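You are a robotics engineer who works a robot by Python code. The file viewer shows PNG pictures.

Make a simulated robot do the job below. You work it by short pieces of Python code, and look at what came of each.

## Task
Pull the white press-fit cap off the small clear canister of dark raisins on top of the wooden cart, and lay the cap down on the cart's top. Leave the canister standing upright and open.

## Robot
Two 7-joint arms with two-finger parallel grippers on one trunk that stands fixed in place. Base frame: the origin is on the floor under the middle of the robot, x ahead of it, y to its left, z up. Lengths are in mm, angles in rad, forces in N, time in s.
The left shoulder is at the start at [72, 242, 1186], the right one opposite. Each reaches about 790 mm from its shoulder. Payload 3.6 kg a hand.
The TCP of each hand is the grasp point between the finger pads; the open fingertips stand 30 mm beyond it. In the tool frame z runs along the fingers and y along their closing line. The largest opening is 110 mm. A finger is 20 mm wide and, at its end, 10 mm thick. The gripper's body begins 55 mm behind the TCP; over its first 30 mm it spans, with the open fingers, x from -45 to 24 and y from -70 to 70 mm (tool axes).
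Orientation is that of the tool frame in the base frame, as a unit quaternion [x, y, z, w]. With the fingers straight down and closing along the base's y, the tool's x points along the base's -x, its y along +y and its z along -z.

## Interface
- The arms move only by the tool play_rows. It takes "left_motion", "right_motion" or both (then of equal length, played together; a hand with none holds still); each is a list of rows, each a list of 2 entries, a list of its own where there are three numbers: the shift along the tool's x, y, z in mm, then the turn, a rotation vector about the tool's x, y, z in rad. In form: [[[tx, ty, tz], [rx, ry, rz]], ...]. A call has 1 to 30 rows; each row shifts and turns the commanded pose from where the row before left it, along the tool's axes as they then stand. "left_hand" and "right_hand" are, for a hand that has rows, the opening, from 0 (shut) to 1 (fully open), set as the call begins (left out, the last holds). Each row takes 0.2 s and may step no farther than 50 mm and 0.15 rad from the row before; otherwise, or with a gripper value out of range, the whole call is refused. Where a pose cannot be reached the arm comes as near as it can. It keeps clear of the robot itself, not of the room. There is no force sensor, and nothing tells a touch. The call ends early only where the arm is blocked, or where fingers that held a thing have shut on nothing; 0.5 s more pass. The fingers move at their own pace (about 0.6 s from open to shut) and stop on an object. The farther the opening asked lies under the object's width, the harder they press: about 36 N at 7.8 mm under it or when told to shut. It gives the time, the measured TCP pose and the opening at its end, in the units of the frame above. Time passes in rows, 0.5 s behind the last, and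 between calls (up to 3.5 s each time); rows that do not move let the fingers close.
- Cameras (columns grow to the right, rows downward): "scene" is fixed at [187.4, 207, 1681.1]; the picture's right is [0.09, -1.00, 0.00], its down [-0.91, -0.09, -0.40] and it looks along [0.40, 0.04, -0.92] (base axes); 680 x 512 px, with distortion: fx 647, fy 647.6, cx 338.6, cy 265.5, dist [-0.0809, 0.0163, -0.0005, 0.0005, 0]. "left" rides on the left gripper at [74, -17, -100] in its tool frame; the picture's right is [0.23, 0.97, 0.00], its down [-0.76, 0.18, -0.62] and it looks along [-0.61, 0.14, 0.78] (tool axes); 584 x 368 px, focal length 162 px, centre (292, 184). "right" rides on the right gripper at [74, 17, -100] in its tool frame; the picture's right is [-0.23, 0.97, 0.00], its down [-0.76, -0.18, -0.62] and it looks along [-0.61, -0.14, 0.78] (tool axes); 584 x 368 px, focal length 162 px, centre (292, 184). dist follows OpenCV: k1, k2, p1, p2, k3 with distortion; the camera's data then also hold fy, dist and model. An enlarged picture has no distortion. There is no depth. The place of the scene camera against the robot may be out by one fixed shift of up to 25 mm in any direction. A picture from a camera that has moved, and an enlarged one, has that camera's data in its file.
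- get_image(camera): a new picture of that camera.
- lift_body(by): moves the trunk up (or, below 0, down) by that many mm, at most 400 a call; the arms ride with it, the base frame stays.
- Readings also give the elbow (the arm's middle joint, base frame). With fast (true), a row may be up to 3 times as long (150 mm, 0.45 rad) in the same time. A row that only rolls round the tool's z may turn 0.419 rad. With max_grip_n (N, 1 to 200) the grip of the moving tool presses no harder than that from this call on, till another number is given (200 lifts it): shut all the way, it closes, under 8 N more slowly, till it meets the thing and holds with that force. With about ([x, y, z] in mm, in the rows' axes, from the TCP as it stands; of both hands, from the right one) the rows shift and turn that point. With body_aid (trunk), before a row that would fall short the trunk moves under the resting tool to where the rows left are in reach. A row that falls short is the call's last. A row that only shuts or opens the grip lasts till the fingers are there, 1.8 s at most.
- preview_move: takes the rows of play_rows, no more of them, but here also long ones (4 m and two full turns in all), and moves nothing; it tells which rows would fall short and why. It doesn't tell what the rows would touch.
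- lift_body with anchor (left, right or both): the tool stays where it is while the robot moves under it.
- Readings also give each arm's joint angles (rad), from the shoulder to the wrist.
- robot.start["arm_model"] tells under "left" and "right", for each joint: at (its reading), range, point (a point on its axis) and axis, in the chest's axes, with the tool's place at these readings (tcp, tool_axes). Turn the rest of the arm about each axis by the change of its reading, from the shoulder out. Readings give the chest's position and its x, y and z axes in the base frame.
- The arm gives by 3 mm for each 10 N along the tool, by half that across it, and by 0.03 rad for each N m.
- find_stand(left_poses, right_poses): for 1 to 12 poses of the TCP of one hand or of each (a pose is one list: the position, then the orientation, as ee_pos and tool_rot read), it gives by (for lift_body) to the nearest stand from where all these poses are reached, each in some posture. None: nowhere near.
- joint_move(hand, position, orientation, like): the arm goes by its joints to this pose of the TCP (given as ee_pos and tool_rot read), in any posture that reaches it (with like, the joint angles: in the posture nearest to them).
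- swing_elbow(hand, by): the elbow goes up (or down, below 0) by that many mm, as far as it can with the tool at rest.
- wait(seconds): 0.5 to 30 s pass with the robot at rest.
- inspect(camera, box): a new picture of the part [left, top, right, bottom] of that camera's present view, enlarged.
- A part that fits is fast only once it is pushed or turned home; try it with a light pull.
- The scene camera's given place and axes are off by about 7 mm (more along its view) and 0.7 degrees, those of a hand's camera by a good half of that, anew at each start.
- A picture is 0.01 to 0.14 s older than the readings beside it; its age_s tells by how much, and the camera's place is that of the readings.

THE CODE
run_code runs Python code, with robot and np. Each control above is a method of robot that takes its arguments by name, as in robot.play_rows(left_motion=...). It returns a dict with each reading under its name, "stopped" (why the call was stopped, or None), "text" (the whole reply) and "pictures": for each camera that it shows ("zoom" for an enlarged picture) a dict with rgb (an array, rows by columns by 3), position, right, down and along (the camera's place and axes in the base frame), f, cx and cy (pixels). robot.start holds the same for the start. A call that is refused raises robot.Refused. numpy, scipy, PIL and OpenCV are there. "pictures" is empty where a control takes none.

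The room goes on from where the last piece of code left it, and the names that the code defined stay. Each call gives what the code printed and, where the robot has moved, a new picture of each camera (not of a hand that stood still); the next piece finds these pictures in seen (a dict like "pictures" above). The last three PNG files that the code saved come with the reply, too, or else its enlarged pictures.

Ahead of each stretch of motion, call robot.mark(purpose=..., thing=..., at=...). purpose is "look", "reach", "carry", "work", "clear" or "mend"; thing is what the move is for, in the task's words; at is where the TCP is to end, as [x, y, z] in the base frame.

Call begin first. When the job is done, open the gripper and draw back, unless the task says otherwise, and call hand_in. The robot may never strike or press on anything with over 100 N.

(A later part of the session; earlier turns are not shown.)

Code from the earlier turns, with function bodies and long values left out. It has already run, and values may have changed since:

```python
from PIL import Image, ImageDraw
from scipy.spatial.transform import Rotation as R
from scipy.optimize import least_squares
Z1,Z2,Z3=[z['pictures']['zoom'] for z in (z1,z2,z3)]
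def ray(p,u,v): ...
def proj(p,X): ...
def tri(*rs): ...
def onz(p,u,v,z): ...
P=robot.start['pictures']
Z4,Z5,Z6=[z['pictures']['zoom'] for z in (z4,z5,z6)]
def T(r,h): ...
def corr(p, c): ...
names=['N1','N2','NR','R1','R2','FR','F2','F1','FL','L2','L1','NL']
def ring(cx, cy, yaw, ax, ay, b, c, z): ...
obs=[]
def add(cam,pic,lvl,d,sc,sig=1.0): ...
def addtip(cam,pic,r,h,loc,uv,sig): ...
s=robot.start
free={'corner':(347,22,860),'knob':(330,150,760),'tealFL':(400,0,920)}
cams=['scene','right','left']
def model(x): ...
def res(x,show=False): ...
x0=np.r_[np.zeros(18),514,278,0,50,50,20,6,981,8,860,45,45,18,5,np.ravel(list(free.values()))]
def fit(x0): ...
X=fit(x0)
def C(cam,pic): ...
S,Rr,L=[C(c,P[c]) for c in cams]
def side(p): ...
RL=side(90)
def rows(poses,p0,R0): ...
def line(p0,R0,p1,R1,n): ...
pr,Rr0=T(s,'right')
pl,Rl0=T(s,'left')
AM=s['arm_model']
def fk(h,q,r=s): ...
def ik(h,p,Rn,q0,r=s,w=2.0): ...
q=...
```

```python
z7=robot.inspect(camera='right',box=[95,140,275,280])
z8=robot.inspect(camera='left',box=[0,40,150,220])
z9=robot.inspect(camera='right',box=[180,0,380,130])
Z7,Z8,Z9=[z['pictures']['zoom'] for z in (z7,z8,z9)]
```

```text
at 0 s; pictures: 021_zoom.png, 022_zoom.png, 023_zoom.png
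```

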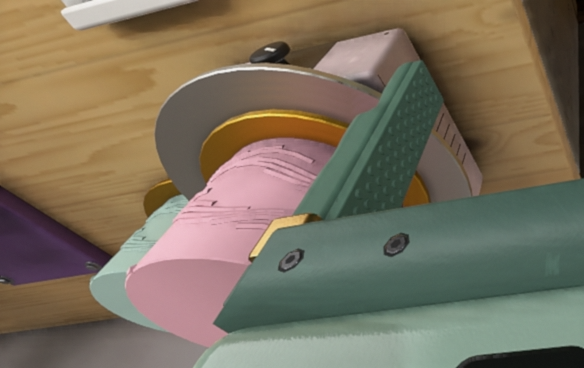

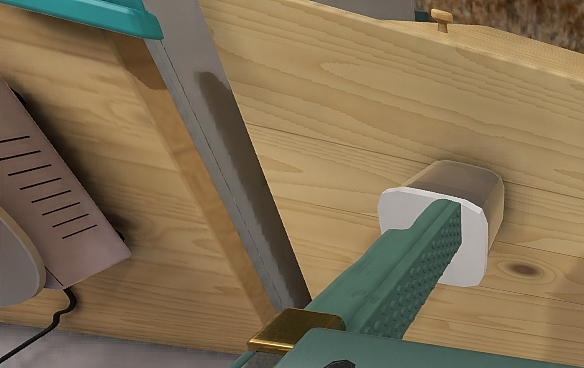

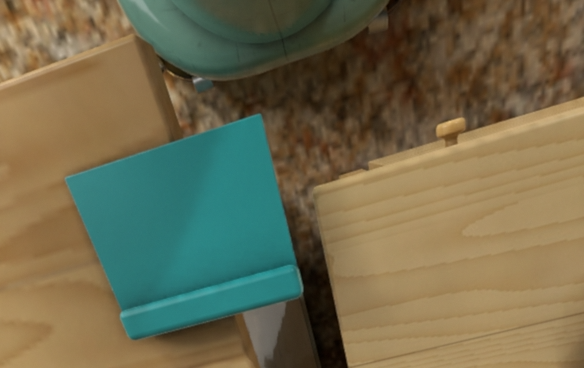

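```python
c7,c8=C('right',Z7),C('left',Z8)
E=[(c7,u,v) for u,v in ((250,64),(200,76),(165,104),(154,140),(165,175),(320,74),(375,93),(455,155),(470,190))]+[(c8,u,v) for u,v in ((0,207),(30,240),(45,275),(38,293),(0,306))]
def f(x): return [np.hypot(*(onz(p,u,v,x[2])[:2]-x[:2]))-x[3] for p,u,v in E]
o=least_squares(f,[570,-280,980,120]);print('disc',o.x,np.round(o.fun))
for z in (1080,1110,1140): print(z,[onz(c7,u,v,z).round() for u,v in ((127,285),(160,260),(245,266),(200,343))])
r2=dict(s);r2['chest position']=[70,0,1058]
def smooth(pts,n):
    # bezier through control points
    pts=[np.array(p,float) for p in pts]
    def B(t):
        a=pts
        while len(a)>1: a=[(1-t)*u+t*v for u,v in zip(a,a[1:])]
        return a[0]
    return B
def path(ctrl,R0,R1,n,rfrac=1.0):
    B=smooth(ctrl,n);rv=(R0.inv()*R1).as_rotvec();out=[]
    ease=lambda t:0.5*t+0.5*(3*t*t-2*t**3)
    for i in range(1,n+1):
        t=i/n;out.append((B(ease(t)),R0*R.from_rotvec(rv*ease(min(1,t/rfrac)))))
    return out
q=np.array(AM['right']['at'])
ps=path([pr-[0,0,130],[460,140,1020],[520,185,933]],Rr0,side(15),18)+line([520,185,933],side(15),[520,266,912],side(15),3)
for i,(p,Rn) in enumerate(ps):
    q,e=ik('right',p,Rn,q,r2)
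    if i%3==2: pts=fk('right',q,r2)[2];print(p.round(),q.round(2),round(e,1),'elbow',pts[3].round(),'wrist',pts[5].round())
q=np.array(AM['left']['at'])
for i,(p,Rn) in enumerate(line(pl-[0,0,130],Rl0,[520,280,1060],RL,15)):
    q,e=ik('left',p,Rn,q,r2)
    if i%3==2: pts=fk('left',q,r2)[2];print(p.round(),q.round(2),round(e,1),'elbow',pts[3].round(),'wrist',pts[5].round())
# plug depth from the dark band seen through the wall
c1,c2,c3=C('scene',Z1),C('right',Z2),C('left',Z3)
print('band N1',tri(ray(c1,486/2,762/2),ray(c2,722/2,175/2),ray(c3,695/2,272/2)))
print('band N2',tri(ray(c1,828/2,781/2),ray(c2,435/2,240/2),ray(c3,455/2,218/2)))
```

```text
disc [ 592.219 -286.736  974.583  147.234] [ 0. -2. -2.  0.  4. -1.  0.  2.  1.  1.  1. -1. -2. -1.]
1080 [array([ 565., -395., 1080.]), array([ 541., -340., 1080.]), array([ 563., -282., 1080.]), array([ 668., -418., 1080.])]
1110 [array([ 527., -326., 1110.]), array([ 508., -279., 1110.]), array([ 526., -230., 1110.]), array([ 614., -345., 1110.])]
1140 [array([ 490., -256., 1140.]), array([ 474., -218., 1140.]), array([ 489., -179., 1140.]), array([ 560., -271., 1140.])]
[ 422.   46. 1027.] [ 2.08  0.14 -1.5   1.55 -1.69  1.91 -2.15] 0.0 elbow [ 381. -258. 1170.] wrist [ 443.   21. 1214.]
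[ 440.   83. 1018.] [ 1.93  0.11 -1.41  1.43 -1.64  1.79 -1.93] 0.0 elbow [ 394. -249. 1126.] wrist [ 484.   19. 1191.]
[ 462.  121. 1001.] [ 1.73  0.1  -1.29  1.36 -1.6   1.57 -1.65] 0.0 elbow [ 402. -246. 1069.] wrist [ 515.    9. 1146.]
[485. 152. 978.] [ 1.52  0.1  -1.19  1.36 -1.61  1.3  -1.36] 0.0 elbow [ 399. -245. 1006.] wrist [ 528.    1. 1085.]
[506. 173. 953.] [ 1.33  0.08 -1.11  1.38 -1.64  1.04 -1.11] 0.0 elbow [ 384. -242.  950.] wrist [ 527.   -1. 1025.]
[520. 185. 933.] [ 1.2   0.06 -1.07  1.38 -1.68  0.86 -0.95] 0.0 elbow [ 369. -236.  914.] wrist [520.   1. 982.]
[520. 266. 912.] [ 1.21 -0.2  -1.08  1.06 -1.66  0.8  -1.07] 0.0 elbow [ 360. -155.  923.] wrist [520.  82. 961.]
[ 409.  394. 1064.] [ 0.08  2.28  0.22  1.86  2.84 -1.79  0.6 ] 0.0 elbow [ 131.  474. 1261.] wrist [ 409.  394. 1254.]
[ 437.  366. 1063.] [-0.09  2.3   0.39  1.8   2.83 -1.79  0.36] 0.0 elbow [ 166.  467. 1259.] wrist [ 437.  365. 1253.]
[ 465.  337. 1062.] [-0.25  2.34  0.55  1.73  2.83 -1.8   0.11] 0.0 elbow [ 200.  454. 1257.] wrist [ 465.  337. 1252.]
[ 492.  308. 1061.] [-0.39  2.4   0.69  1.64  2.83 -1.81 -0.15] 0.0 elbow [ 233.  438. 1253.] wrist [ 492.  309. 1251.]
[ 520.  280. 1060.] [-0.53  2.47  0.82  1.53  2.82 -1.85 -0.41] 0.0 elbow [ 266.  418. 1245.] wrist [ 520.  280. 1250.]
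band N1 (array([473.4, 311.8, 933.1]), [3.8, 1.6, 2.5])
band N2 (array([474.3, 247. , 932. ]), [0.1, 0.3, 0.4])
at 0 s; pictures: none, as the robot has not moved
```

```python
RS=side(18)
psR=path([pr,[455,150,1080],[520,182,942]],Rr0,RS,19)
psL=path([pl,[490,310,1150],[520,280,1040]],Rl0,RL,19)
rR=rows(psR,pr,Rr0);rL=rows(psL,pl,Rl0)
for rr in (rR,rL): print(max(np.linalg.norm(a) for a,b in rr),max(np.linalg.norm(b) for a,b in rr))
print(robot.preview_move(right_motion=rows(psR+[(np.array([520,y,915.]),RS) for y in (264,270,276,282,290,300)],pr,Rr0))['text'])
print(robot.preview_move(left_motion=rows(psL+[(np.array(p,float),RL) for p in ([520,280,985],[520,280,1060],[480,380,1050],[430,405,980],[430,405,900])],pl,Rl0))['text'])
print(robot.preview_move(left_motion=rows(psL+[(np.array([520,280,985.]),RL)],pl,Rl0),right_motion=rows(psR+[(np.array([520,264,915.]),RS)],pr,Rr0))['text'])
q=np.array(AM['right']['at'])
for i,(p,Rn) in enumerate(psR+line(psR[-1][0],RS,[520,264,915],RS,2)):
    q,e=ik('right',p,Rn,q)
    if i%2==0: pts=fk('right',q)[2];print(p.round(),q.round(2),round(e,1),'elbow',pts[3].round(),'wrist',pts[5].round())
```

```text
19.403044826881192 0.1264132071714334
17.053992898141757 0.10328461049489722
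right hand would fall short: row 23, 24, 25 (row 23: joint 2 at its end (1 is at the shoulder); short by 5.0 mm and 0.0 rad; the last pose is in reach with the trunk moved by -100.0 mm; with body_aid the robot looks for a place from which the rows are in reach)
every row is in reach
every row is in reach
[ 412.   26. 1156.] [ 2.15  0.15 -1.57  1.59 -1.74  1.95 -2.29] 0.0 elbow [ 356. -261. 1318.] wrist [ 418.   20. 1346.]
[ 420.   46. 1142.] [ 2.06  0.13 -1.54  1.52 -1.72  1.9  -2.19] 0.0 elbow [ 366. -254. 1294.] wrist [ 439.   24. 1330.]
[ 430.   71. 1123.] [ 1.95  0.11 -1.49  1.44 -1.69  1.82 -2.05] 0.0 elbow [ 376. -247. 1261.] wrist [ 464.   26. 1305.]
[ 443.   96. 1100.] [ 1.82  0.09 -1.44  1.38 -1.68  1.7  -1.9 ] 0.0 elbow [ 383. -242. 1222.] wrist [ 487.   24. 1270.]
[ 456.  119. 1073.] [ 1.67  0.08 -1.37  1.33 -1.66  1.55 -1.74] 0.0 elbow [ 385. -240. 1178.] wrist [ 506.   19. 1226.]
[ 471.  140. 1044.] [ 1.52  0.08 -1.31  1.29 -1.65  1.39 -1.59] 0.0 elbow [ 381. -238. 1133.] wrist [ 519.   12. 1176.]
[ 486.  157. 1014.] [ 1.37  0.07 -1.25  1.25 -1.64  1.22 -1.47] 0.0 elbow [ 370. -235. 1090.] wrist [ 525.    7. 1123.]
[499. 169. 985.] [ 1.24  0.05 -1.18  1.2  -1.63  1.07 -1.39] 0.0 elbow [ 355. -230. 1052.] wrist [ 526.    3. 1074.]
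[511. 177. 961.] [ 1.13  0.02 -1.13  1.15 -1.6   0.95 -1.35] 0.0 elbow [ 339. -222. 1024.] wrist [ 523.    1. 1031.]
[520. 182. 942.] [ 1.05 -0.01 -1.08  1.1  -1.57  0.87 -1.35] 0.0 elbow [ 327. -214. 1005.] wrist [ 520.    1. 1001.]
[520. 264. 915.] [ 1.1  -0.36 -1.01  0.56 -1.49  0.89 -1.67] 0.1 elbow [ 313. -109. 1036.] wrist [520.  83. 974.]
at 0 s; pictures: scene
```

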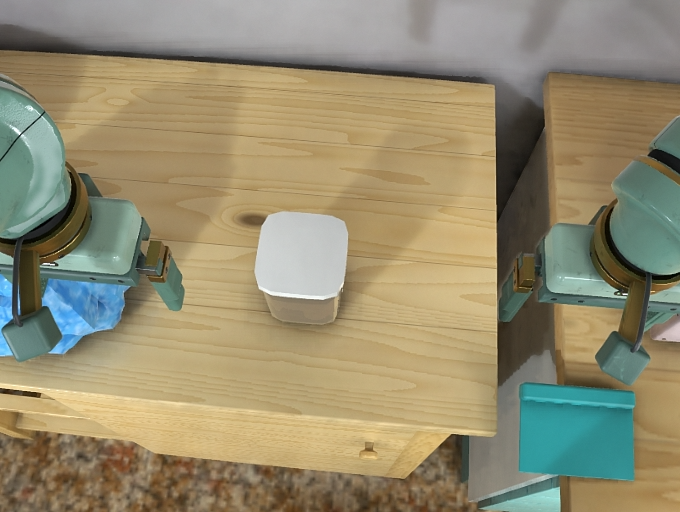

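```python
robot.mark(purpose='reach',thing='small clear canister of dark raisins (right hand) and its white cap (left hand)',at=[520,182,942])
r=robot.play_rows(left_motion=rL,right_motion=rR,left_hand=1,right_hand=1)
print(r['text'])
cmd={'right':psR[-1],'left':psL[-1]}
r1=r
```

```text
t: 4.8
left_ee_pos: [521.0, 280.3, 1040.3]
left_tool_rot: [0.707, 0.708, 0.0, 0.0]
left_width: 110.4
left_joint angles: [-0.86, 2.389, 0.89, 1.641, 2.417, -1.536, -0.426]
left_elbow: [289.8, 438.4, 1299.6]
right_ee_pos: [521.5, 182.1, 942.6]
right_tool_rot: [0.574, 0.572, 0.415, -0.414]
right_width: 110.1
right_joint angles: [1.068, -0.005, -1.091, 1.098, -1.564, 0.866, -1.339]
right_elbow: [327.0, -215.7, 1007.7]
left joints allow a turn about the tool's z of: [2.793, -3.665]
right joints allow a turn about the tool's z of: [4.363, -1.571]
trunk travel left (down, up): [-302.0, 461.0]
chest position: [53.6, 0.4, 1187.6]
chest axes: [[0.9892, 0.0, -0.1465], [0.0, 1.0, -0.0001], [0.1465, 0.0001, 0.9892]]
at 5 s; pictures: scene, right, left
```

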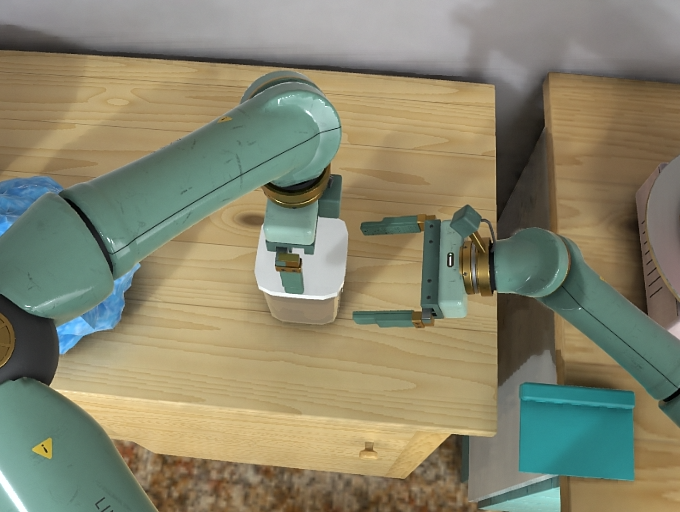

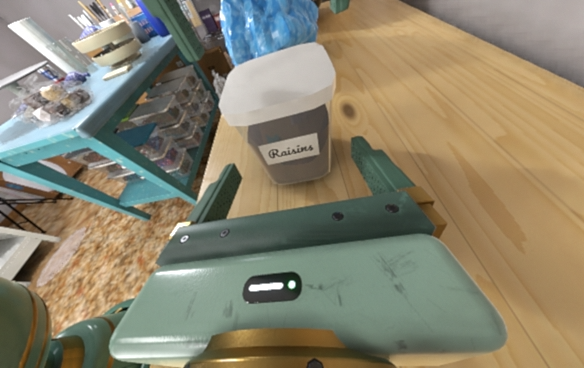

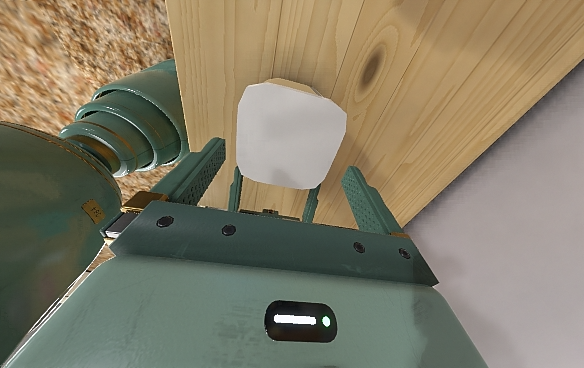

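```python
ZA=robot.inspect(camera='right',box=[200,30,360,195])['pictures']['zoom']
ZB=robot.inspect(camera='left',box=[205,68,375,200])['pictures']['zoom']
ZC=robot.inspect(camera='scene',box=[245,200,425,340])['pictures']['zoom']
def show(n,cam,Z,extra=[],lv=('top','und','bot'),sc=2):
    im=Image.fromarray(Z['rgb']);im=im.resize((im.width*sc,im.height*sc),Image.BICUBIC);d=ImageDraw.Draw(im)
    m=model(X)
    for l,col in zip(('top','und','bot'),('red','blue','green')):
        if l in lv:
            for u,v in proj(C(cam,Z),np.array(list(m[l].values())))*sc: d.ellipse([u-2,v-2,u+2,v+2],fill=col)
    if len(extra):
        for u,v in proj(C(cam,Z),np.array(extra))*sc: d.ellipse([u-2,v-2,u+2,v+2],fill='yellow')
    im.save(n+'.png')
def tips(r):
    return [T(r,h)[0]+T(r,h)[1].apply((a,b*r[h+'_width']/2,30)) for h in('left','right') for a in(-10,10) for b in(-1,1)]
for n,c,Z in (('a','right',ZA),('b','left',ZB),('c','scene',ZC)): show(n,c,Z,tips(r1))
```

```text
at 5 s; pictures: a.png, b.png, c.png
```

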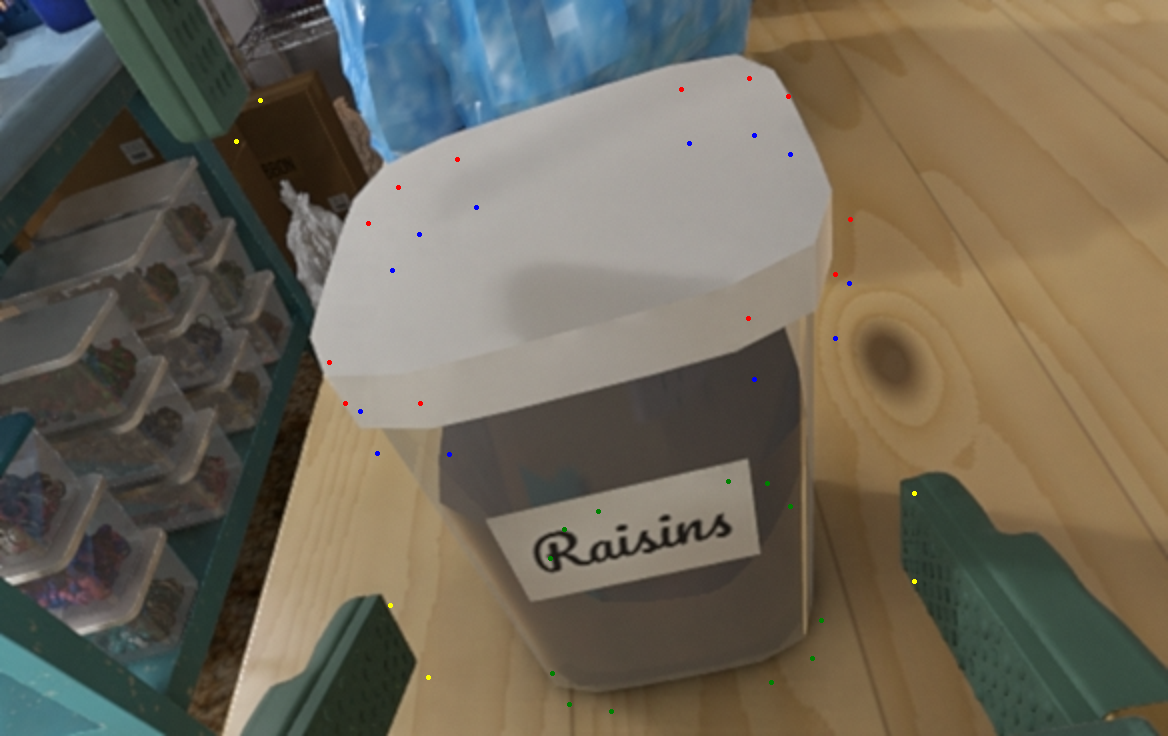

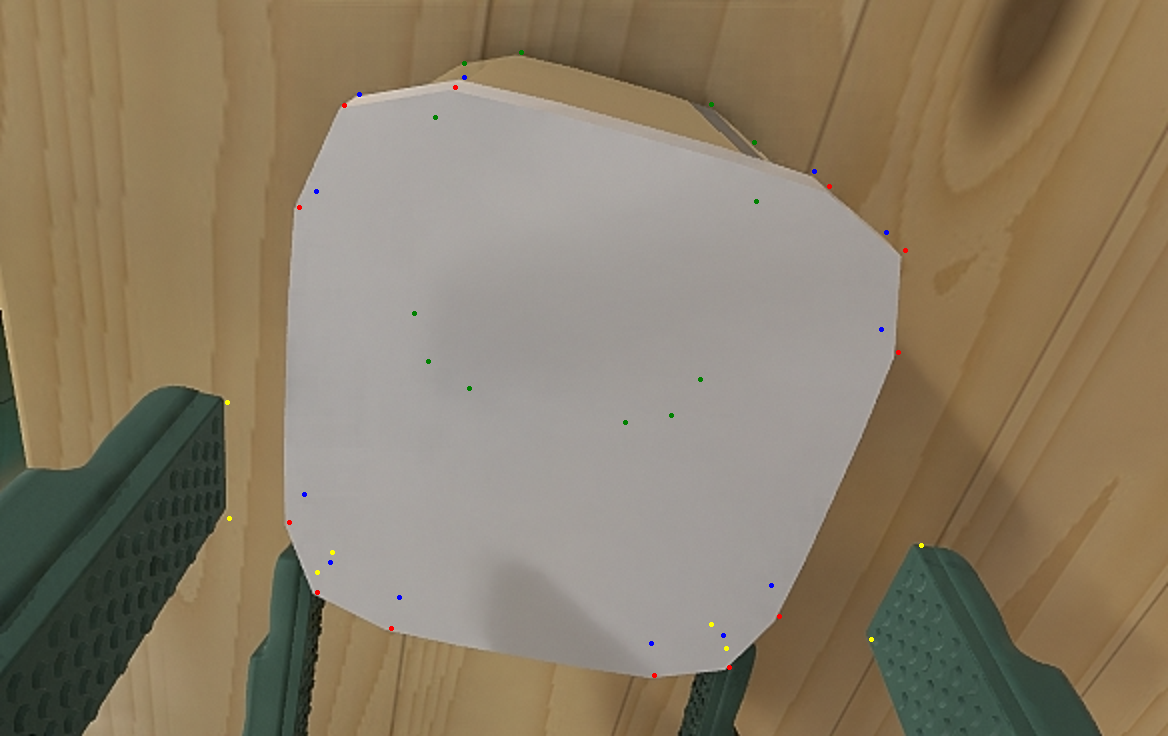

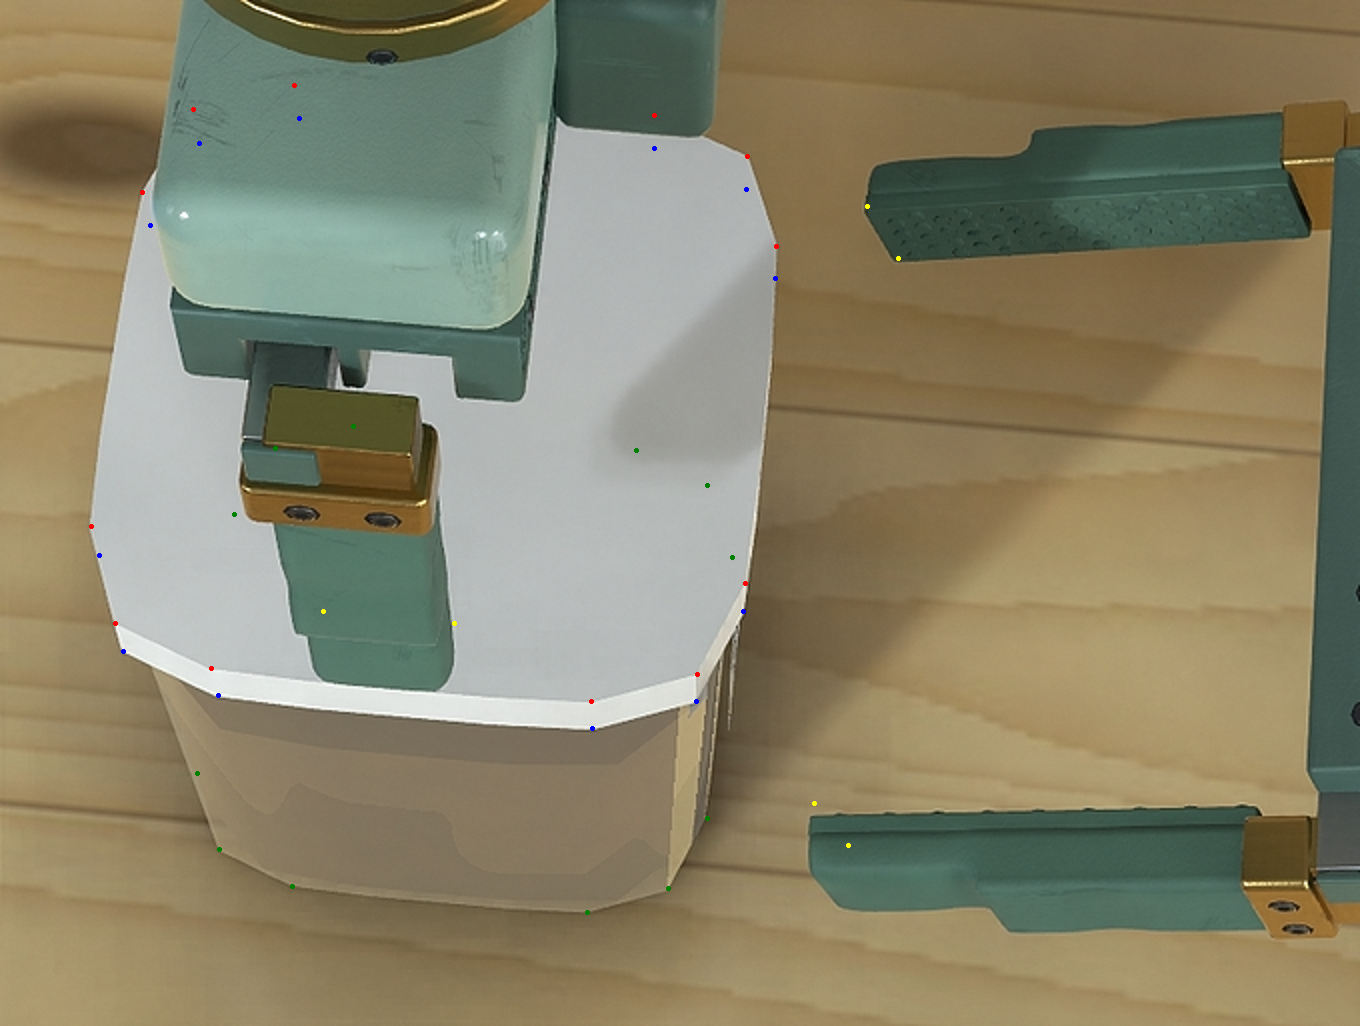

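```python
def mount(pic,r,h):
    p,Rt=T(r,h);M=R.from_matrix(np.stack([pic['right'],pic['down'],pic['along']],1))
    return Rt.inv().apply(pic['position']-p),Rt.inv()*M
for h,Z in (('right',ZA),('left',ZB)):
    a,b=mount(P[h],s,h),mount(Z,r1,h);print(h,a[0],b[0],(a[1].inv()*b[1]).as_rotvec())
MT={'right':(np.array([74,17,-100.]),mount(P['right'],s,'right')[1]),'left':(np.array([74,-17,-100.]),mount(P['left'],s,'left')[1])}
def tie(pic,r,h):
    p,Rt=T(r,h);pic['position']=p+Rt.apply(MT[h][0]);pic['right'],pic['down'],pic['along']=(Rt*MT[h][1]).as_matrix().T;return pic
for Z in (Z2,P['right'],Z7): tie(Z,s,'right')
for Z in (Z3,P['left'],Z8): tie(Z,s,'left')
tie(ZA,r1,'right');tie(ZB,r1,'left')
obs[:]=[o for o in obs if not(o[0]=='left' and o[2][0]=='bot' and o[2][1]=='L2')]
add('right',ZA,'top',dict(N2=(310,338),NR=(326,377),R1=(402,376),R2=(728,288),FR=(816,244),F2=(831,192),F1=(775,72),FL=(738,54),NL=(385,165),N1=(354,200)),2,1.3)
add('right',ZA,'und',dict(NR=(359,427),R1=(432,427),R2=(737,352),FR=(817,310),F2=(831,260)),2,1.3)
add('right',ZA,'bot',dict(R1=(598,691),R2=(760,661),FR=(804,637),NR=(556,683)),2,2)
add('left',ZB,'top',dict(NL=(341,107),L1=(452,91),L2=(825,190),FL=(901,255),F1=(894,356),F2=(776,621),FR=(726,669),R2=(652,677),R1=(388,631),NR=(313,594),N2=(285,524),N1=(295,209)),2)
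add('left',ZB,'bot',dict(L1=(519,55),NL=(461,65)),2,1.5)
for loc,uv in (((10,55,30),(901,481)),((-10,55,30),(903,566)),((10,-55,30),(381,595)),((-10,-55,30),(416,662))): addtip('right',ZA,r1,'right',loc,np.array(uv)/2,1.5)
for loc,uv in (((10,-55.2,30),(224,398)),((-10,-55.2,30),(226,511)),((10,55.2,30),(915,545)),((-10,55.2,30),(867,634))): addtip('left',ZB,r1,'left',loc,np.array(uv)/2,1.5)
for loc,uv in (((10,-55.2,30),(249,91)),((-10,-55.2,30),(224,132))): addtip('right',ZA,r1,'left',loc,np.array(uv)/2,3)
for loc,uv in (((10,55,30),(866,209)),((-10,55,30),(897,261)),((10,-55,30),(810,816))): addtip('scene',ZC,r1,'right',loc,np.array(uv)/2,3)
X=fit(X)
for n,c,Z in (('a','right',ZA),('b','left',ZB)): show(n,c,Z,tips(r1))
```

```text
right [  70.903   18.2   -101.458] [  74.02    16.572 -100.038] [ 0.001  0.    -0.001]
left [  73.5  -17.1 -100.5] [  74.026  -17.995 -100.5  ] [0.001 0.001 0.001]
scene top N1 [-1.5 -0. ]
scene top N2 [-3.4  0.9]
right top N2 [-2.9  0.7]
right top N1 [1.6 0.2]
right top L2 [-2.2  1. ]
left top F1 [-3.3 -0.2]
scene und N2 [-1.9 -0. ]
left und NR [ 1.5 -0.5]
[[ -4.778 -10.602  13.667   0.006   0.009   0.002]
 [  1.128   1.172  -6.178  -0.002  -0.005   0.006]
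 [  2.396  -1.893   1.864   0.003   0.003   0.001]]
cx 519.67 0.196
cy 279.88 0.224
yaw -0.001 0.002
ax 52.179 0.12
ay 52.233 0.118
b 22.258 0.122
c 6.173 0.102
zt 980.088 0.308
th 11.913 0.226
zb 859.071 0.905
bx 46.377 0.458
by 46.501 0.417
bb 19.816 0.527
bc 5.74 0.399
[351.719  21.553 855.692 341.681 170.347 624.471 408.092  -0.619 887.81 ]
at 5 s; pictures: a.png, b.png
```

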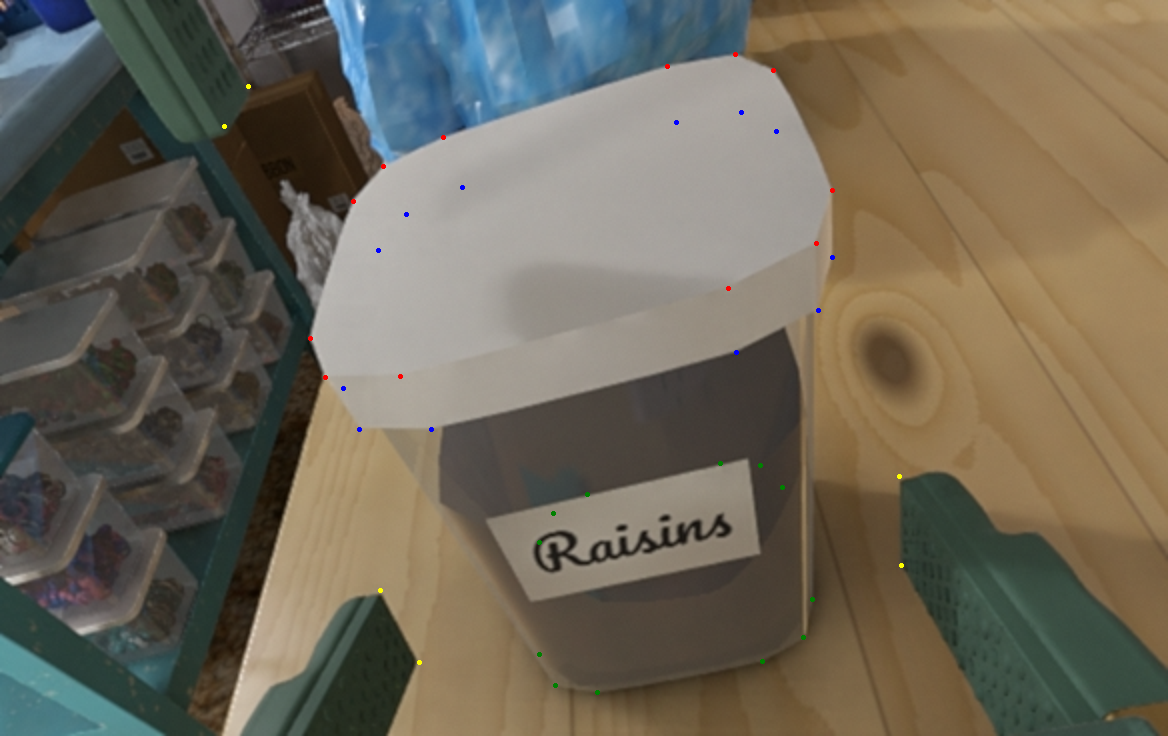

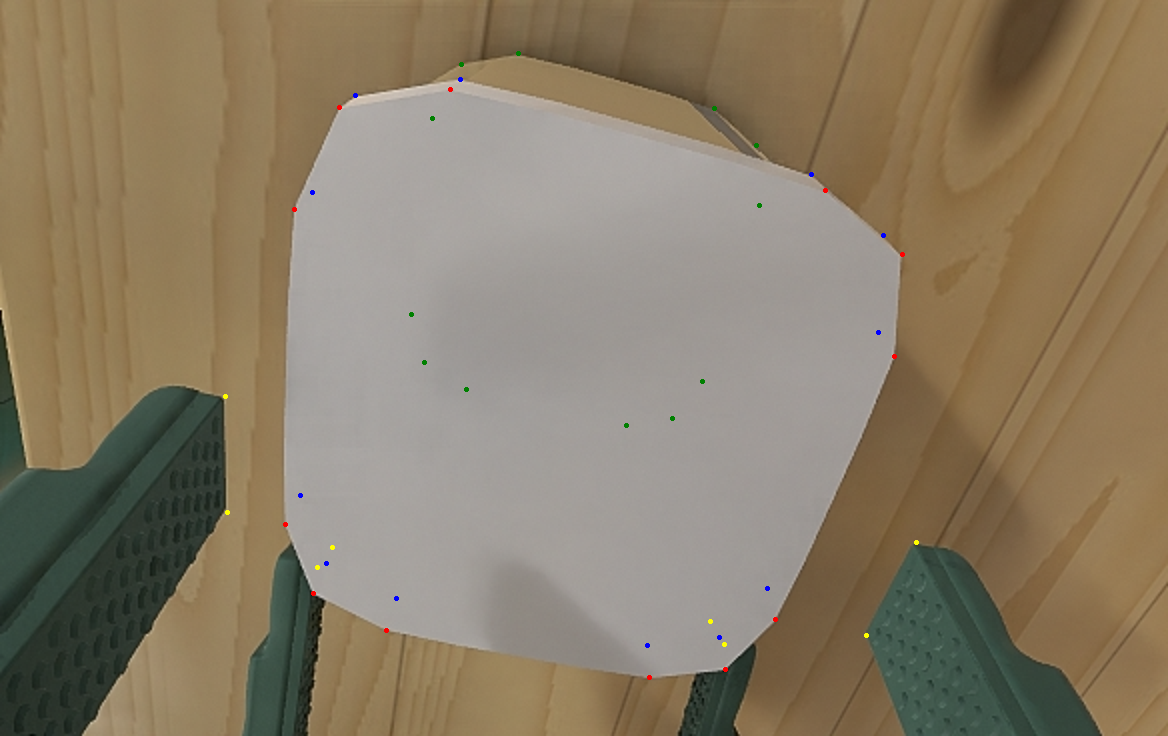

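```python
def go(h,poses,**kw):
    r=robot.play_rows(**{h+'_motion':rows(poses,*cmd[h])},**kw);cmd[h]=poses[-1]
    print(r['stopped'],r['t'],[(k,r[k]) for k in r if k.endswith(('ee_pos','tool_rot','width'))]);return r
robot.mark(purpose='reach',thing='small clear canister of dark raisins',at=[519.7,264,915])
r=go('right',path([cmd['right'][0],[518.5,220,922],[518.5,264,915]],RS,RS,6))
if r['stopped'] is None and abs(r['right_ee_pos'][0]-519.7)<2:
    r=go('right',[cmd['right']],right_hand=0)
r2=r;print(r['text'])
```

```text
None 6.5 [('left_ee_pos', [520.9, 280.4, 1040.3]), ('left_tool_rot', [0.707, 0.708, 0.0, 0.0]), ('left_width', 110.4), ('right_ee_pos', [520.0, 264.7, 915.7]), ('right_tool_rot', [0.574, 0.572, 0.414, -0.414]), ('right_width', 110.1)]
None 8.1 [('left_ee_pos', [521.3, 280.5, 1040.1]), ('left_tool_rot', [0.707, 0.708, 0.0, 0.0]), ('left_width', 110.4), ('right_ee_pos', [518.9, 264.5, 915.9]), ('right_tool_rot', [0.574, 0.572, 0.414, -0.413]), ('right_width', 97.0)]
t: 8.1
left_ee_pos: [521.3, 280.5, 1040.1]
left_tool_rot: [0.707, 0.708, 0.0, 0.0]
left_width: 110.4
left_joint angles: [-0.86, 2.389, 0.888, 1.642, 2.417, -1.536, -0.426]
left_elbow: [289.8, 438.4, 1299.6]
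right_ee_pos: [518.9, 264.5, 915.9]
right_tool_rot: [0.574, 0.572, 0.414, -0.413]
right_width: 97.0
right_joint angles: [1.107, -0.342, -1.042, 0.597, -1.477, 0.862, -1.625]
right_elbow: [311.9, -114.3, 1034.9]
right joints allow a turn about the tool's z of: [4.712, -1.222]
trunk travel left (down, up): [-302.0, 461.0]
chest position: [54.0, 0.6, 1187.6]
chest axes: [[0.9892, 0.0, -0.1469], [0.0, 1.0, -0.0003], [0.1469, 0.0003, 0.9892]]
at 8 s; pictures: scene, right
```

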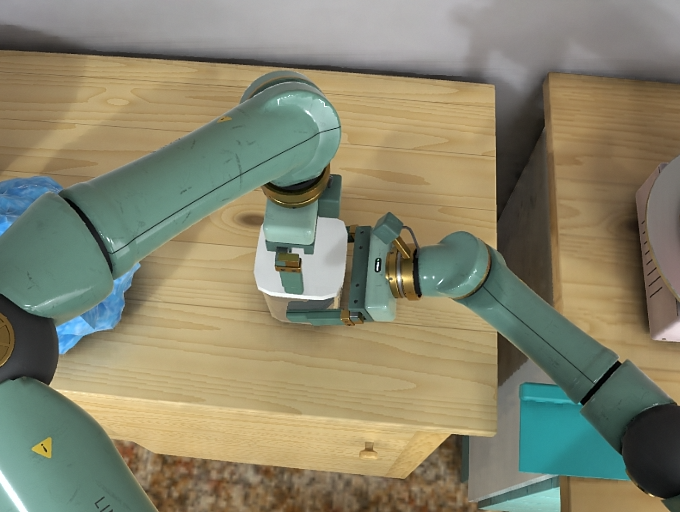

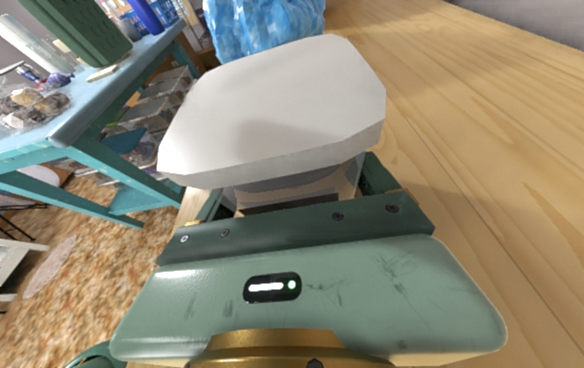

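```python
ZD=tie(robot.inspect(camera='left',box=[205,68,375,200])['pictures']['zoom'],r2,'left')
ZE=tie(robot.inspect(camera='right',box=[70,15,420,235])['pictures']['zoom'],r2,'right')
ZF=robot.inspect(camera='scene',box=[245,200,425,340])['pictures']['zoom']
for n,c,Z in (('a','right',ZE),('b','left',ZD),('c','scene',ZF)): show(n,c,Z,tips(r2))
```

```text
at 8 s; pictures: a.png, b.png, c.png
```

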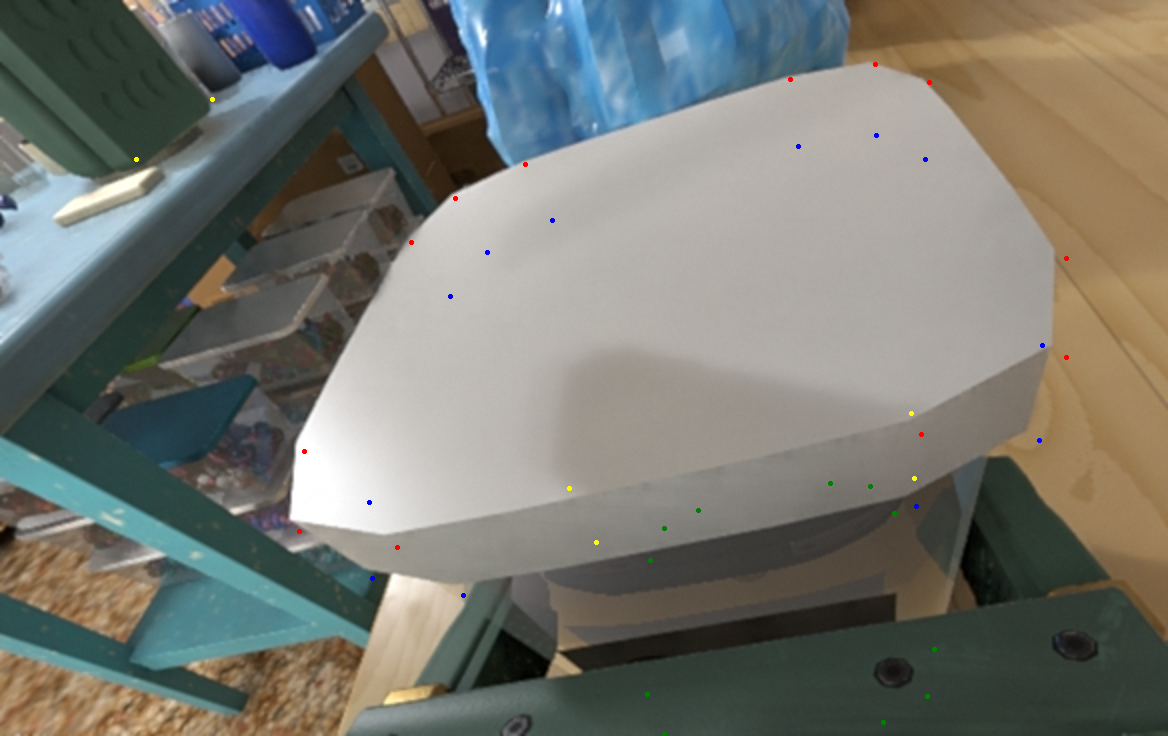

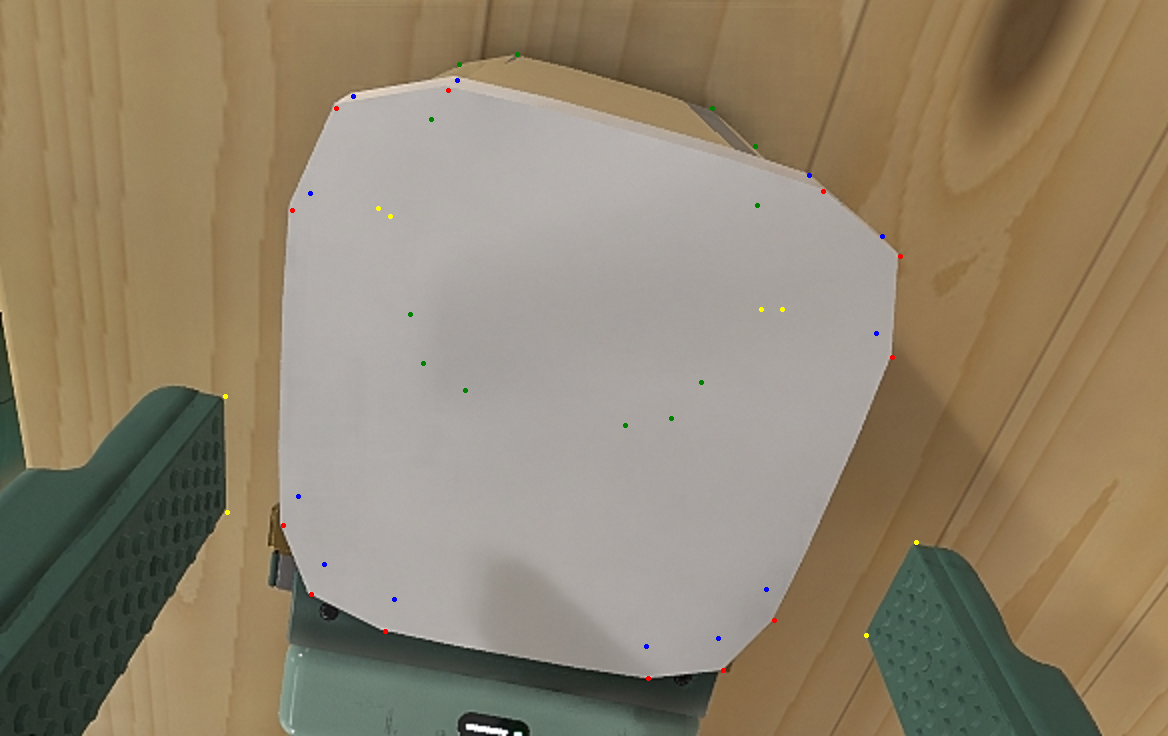

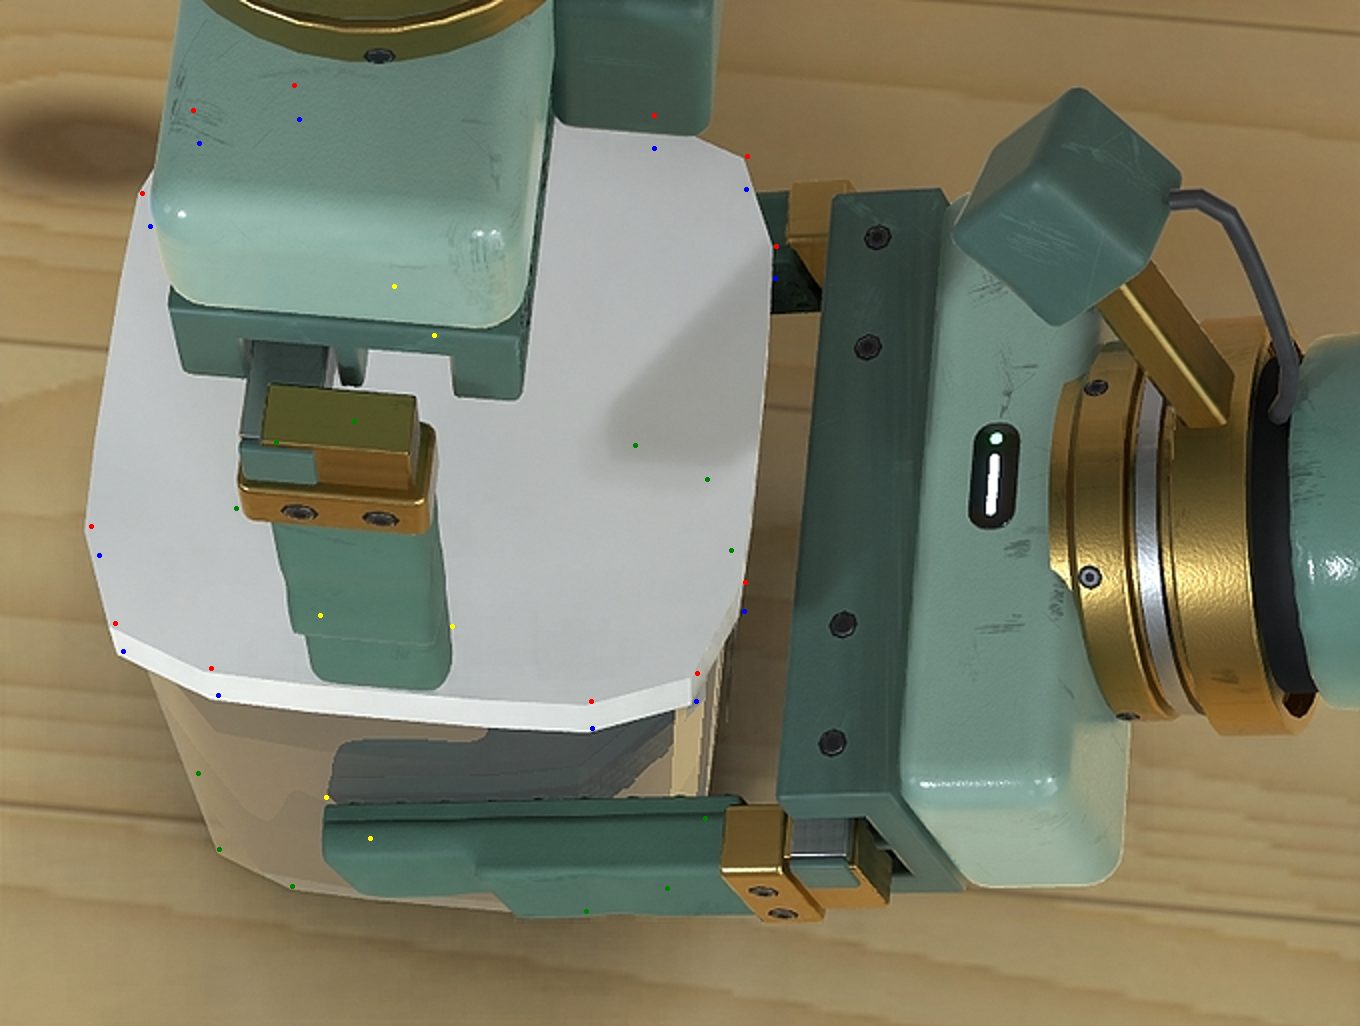

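```python
robot.mark(purpose='reach',thing='white press-fit cap',at=[519.2,280.7,997.5])
r=go('left',[(np.array(p),RL) for p in ([518.8,280.2,1030.],[518.1,280.3,1018.],[518.1,280.3,1009.],[518.1,280.3,1002.],[518.1,280.3,997.])])
r3=r
ZD=tie(robot.inspect(camera='left',box=[170,40,410,230])['pictures']['zoom'],r3,'left')
ZE=tie(robot.inspect(camera='right',box=[70,5,450,235])['pictures']['zoom'],r3,'right')
ZF=robot.inspect(camera='scene',box=[245,200,425,340])['pictures']['zoom']
for n,c,Z in (('a','right',ZE),('b','left',ZD)): show(n,c,Z,tips(r3)[:4],lv=())
```

```text
None 9.5 [('left_ee_pos', [519.4, 280.2, 998.3]), ('left_tool_rot', [0.707, 0.708, 0.0, 0.0]), ('left_width', 110.4), ('right_ee_pos', [518.8, 264.7, 916.0]), ('right_tool_rot', [0.574, 0.573, 0.414, -0.414]), ('right_width', 97.0)]
at 9 s; pictures: scene, left, a.png, b.png
```

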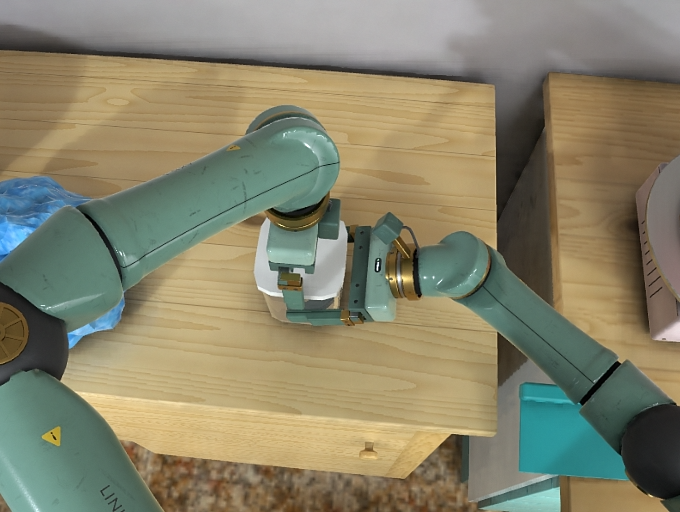

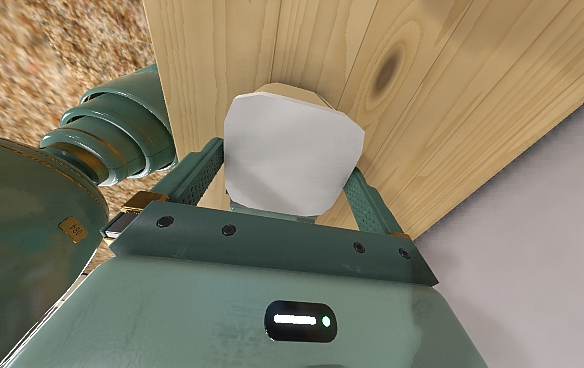

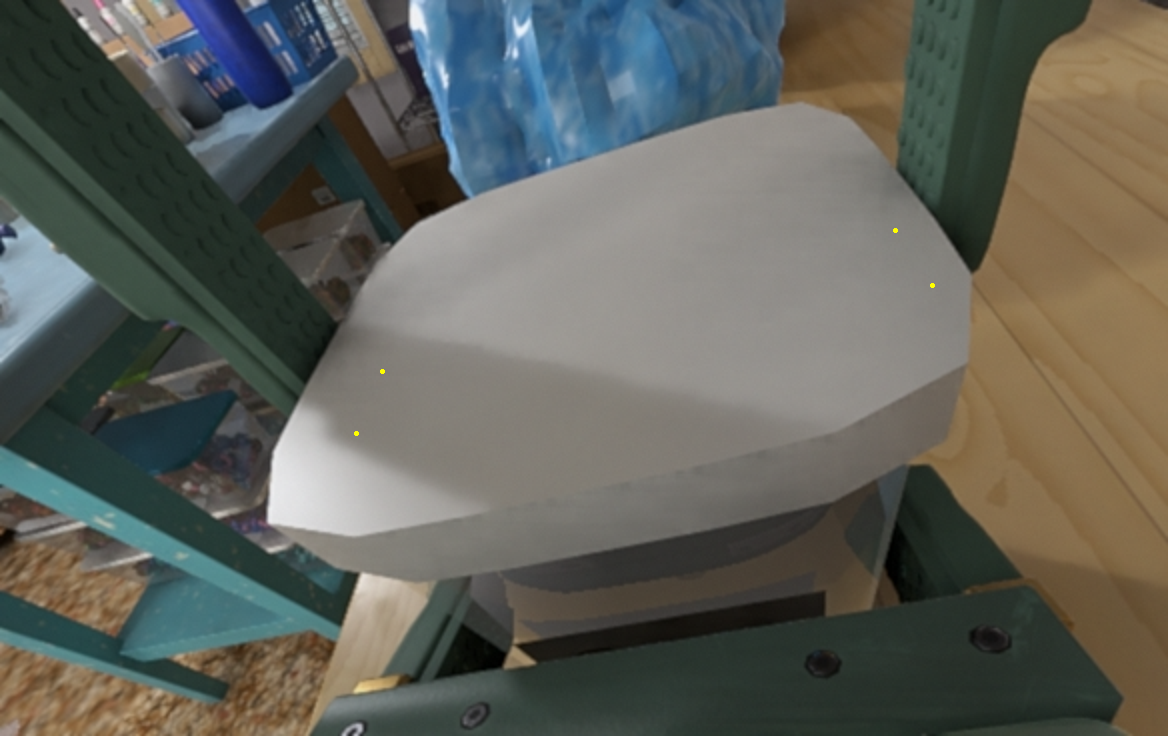

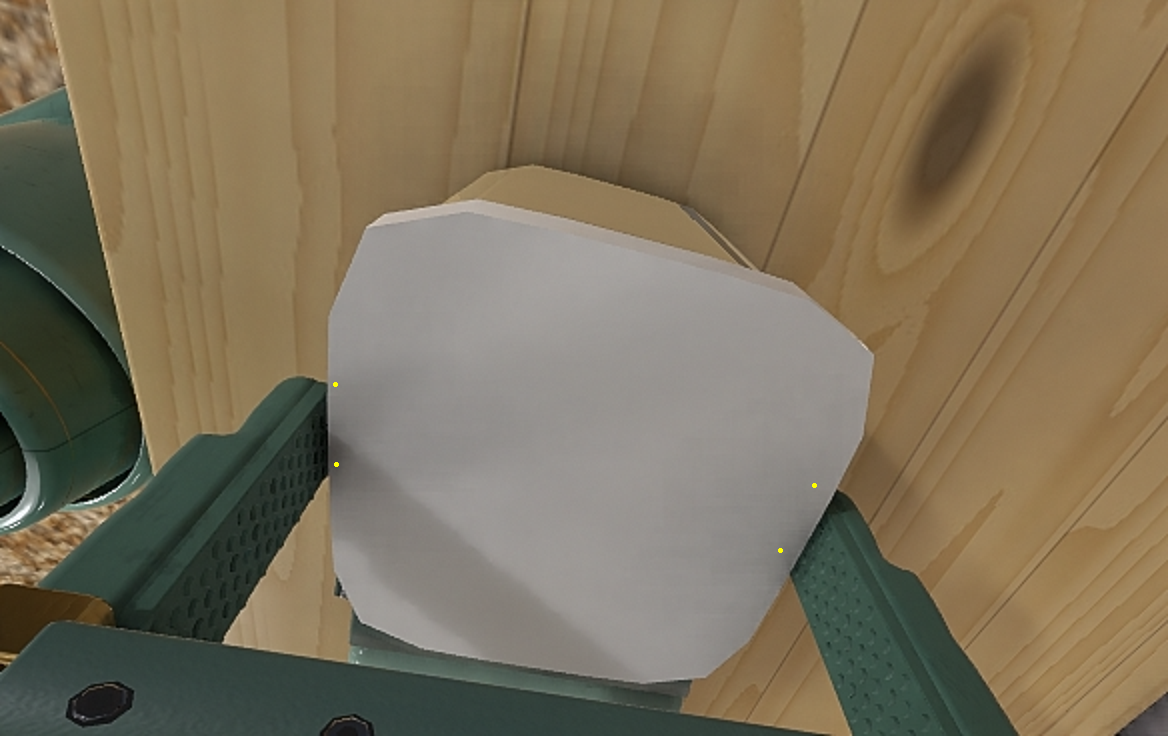

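```python
robot.mark(purpose='work',thing='white press-fit cap',at=[519.2,280.5,1030])
r=go('left',[cmd['left']],left_hand=0)
if r['stopped'] is None and 99.5<r['left_width']<108:
    p0=cmd['left'][0]
    r=go('left',[(p0+[0,0,dz],RL) for dz in (1.5,3,5,7,9,11,13,15,17.5,20,23,26,29,32)])
r4=r
ZE=tie(robot.inspect(camera='right',box=[70,0,450,235])['pictures']['zoom'],r4,'right')
ZF=robot.inspect(camera='scene',box=[235,190,425,340])['pictures']['zoom']
```

```text
None 10.6 [('left_ee_pos', [518.3, 280.9, 996.8]), ('left_tool_rot', [0.707, 0.708, 0.002, 0.0]), ('left_width', 104.6), ('right_ee_pos', [518.5, 264.6, 916.0]), ('right_tool_rot', [0.573, 0.573, 0.414, -0.414]), ('right_width', 97.0)]
stopped in row 13 (left hand): the held thing left the tool; the commanded pose is now the measured one 13.8 [('left_ee_pos', [519.4, 281.2, 1024.1]), ('left_tool_rot', [0.707, 0.708, 0.0, -0.001]), ('left_width', 0.0), ('right_ee_pos', [518.7, 264.6, 915.7]), ('right_tool_rot', [0.572, 0.573, 0.414, -0.415]), ('right_width', 97.0)]
at 14 s; pictures: scene, left, 046_zoom.png, 047_zoom.png
```

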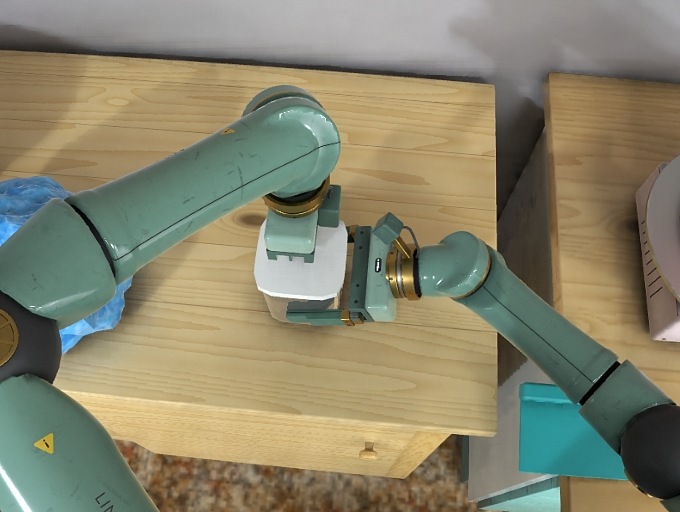

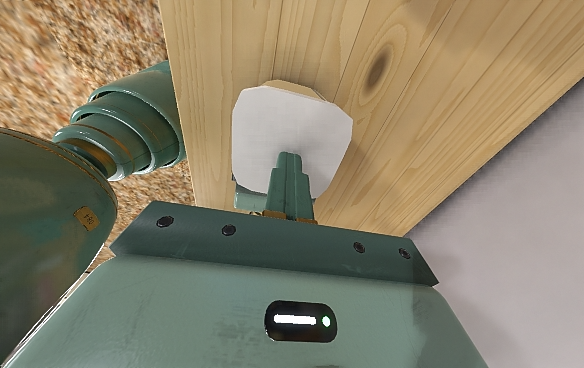

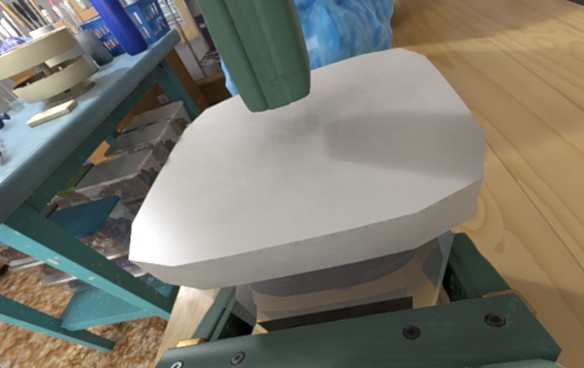

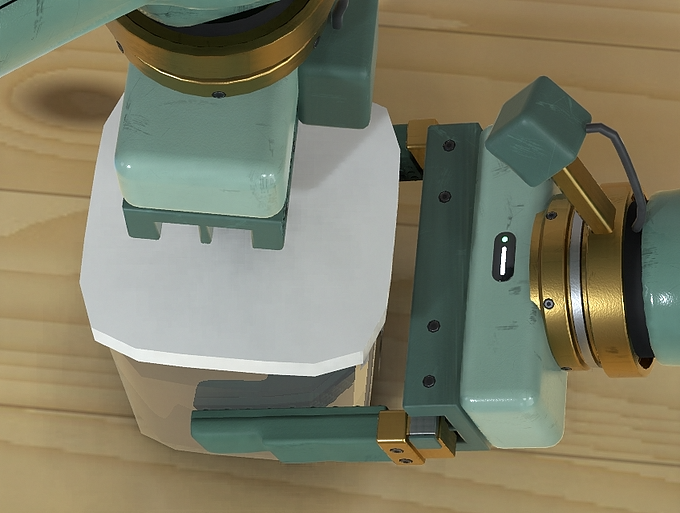

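```python
print(r4['text'])
ZD=tie(robot.inspect(camera='left',box=[205,68,375,230])['pictures']['zoom'],r4,'left')
ZF=robot.inspect(camera='scene',box=[245,200,425,340])['pictures']['zoom']
show('a','right',ZE,tips(r4)[:4],lv=());show('b','left',ZD,tips(r4)[:4]);show('c','scene',ZF)
```

```text
t: 13.8
left_ee_pos: [519.4, 281.2, 1024.1]
left_tool_rot: [0.707, 0.708, 0.0, -0.001]
left_width: 0.0
left_joint angles: [-0.906, 2.379, 0.901, 1.655, 2.367, -1.506, -0.421]
left_elbow: [290.8, 441.6, 1293.4]
right_ee_pos: [518.7, 264.6, 915.7]
right_tool_rot: [0.572, 0.573, 0.414, -0.415]
right_width: 97.0
right_joint angles: [1.107, -0.353, -1.035, 0.572, -1.468, 0.873, -1.653]
right_elbow: [311.7, -112.0, 1037.8]
left joints allow a turn about the tool's z of: [2.618, -3.665]
trunk travel left (down, up): [-303.0, 460.0]
chest position: [53.5, 0.6, 1188.9]
chest axes: [[0.9893, -0.0001, -0.1456], [0.0001, 1.0, -0.0003], [0.1456, 0.0003, 0.9893]]
stopped in row 13 (left hand): the held thing left the tool; the commanded pose is now the measured one
at 14 s; pictures: a.png, b.png, c.png
```

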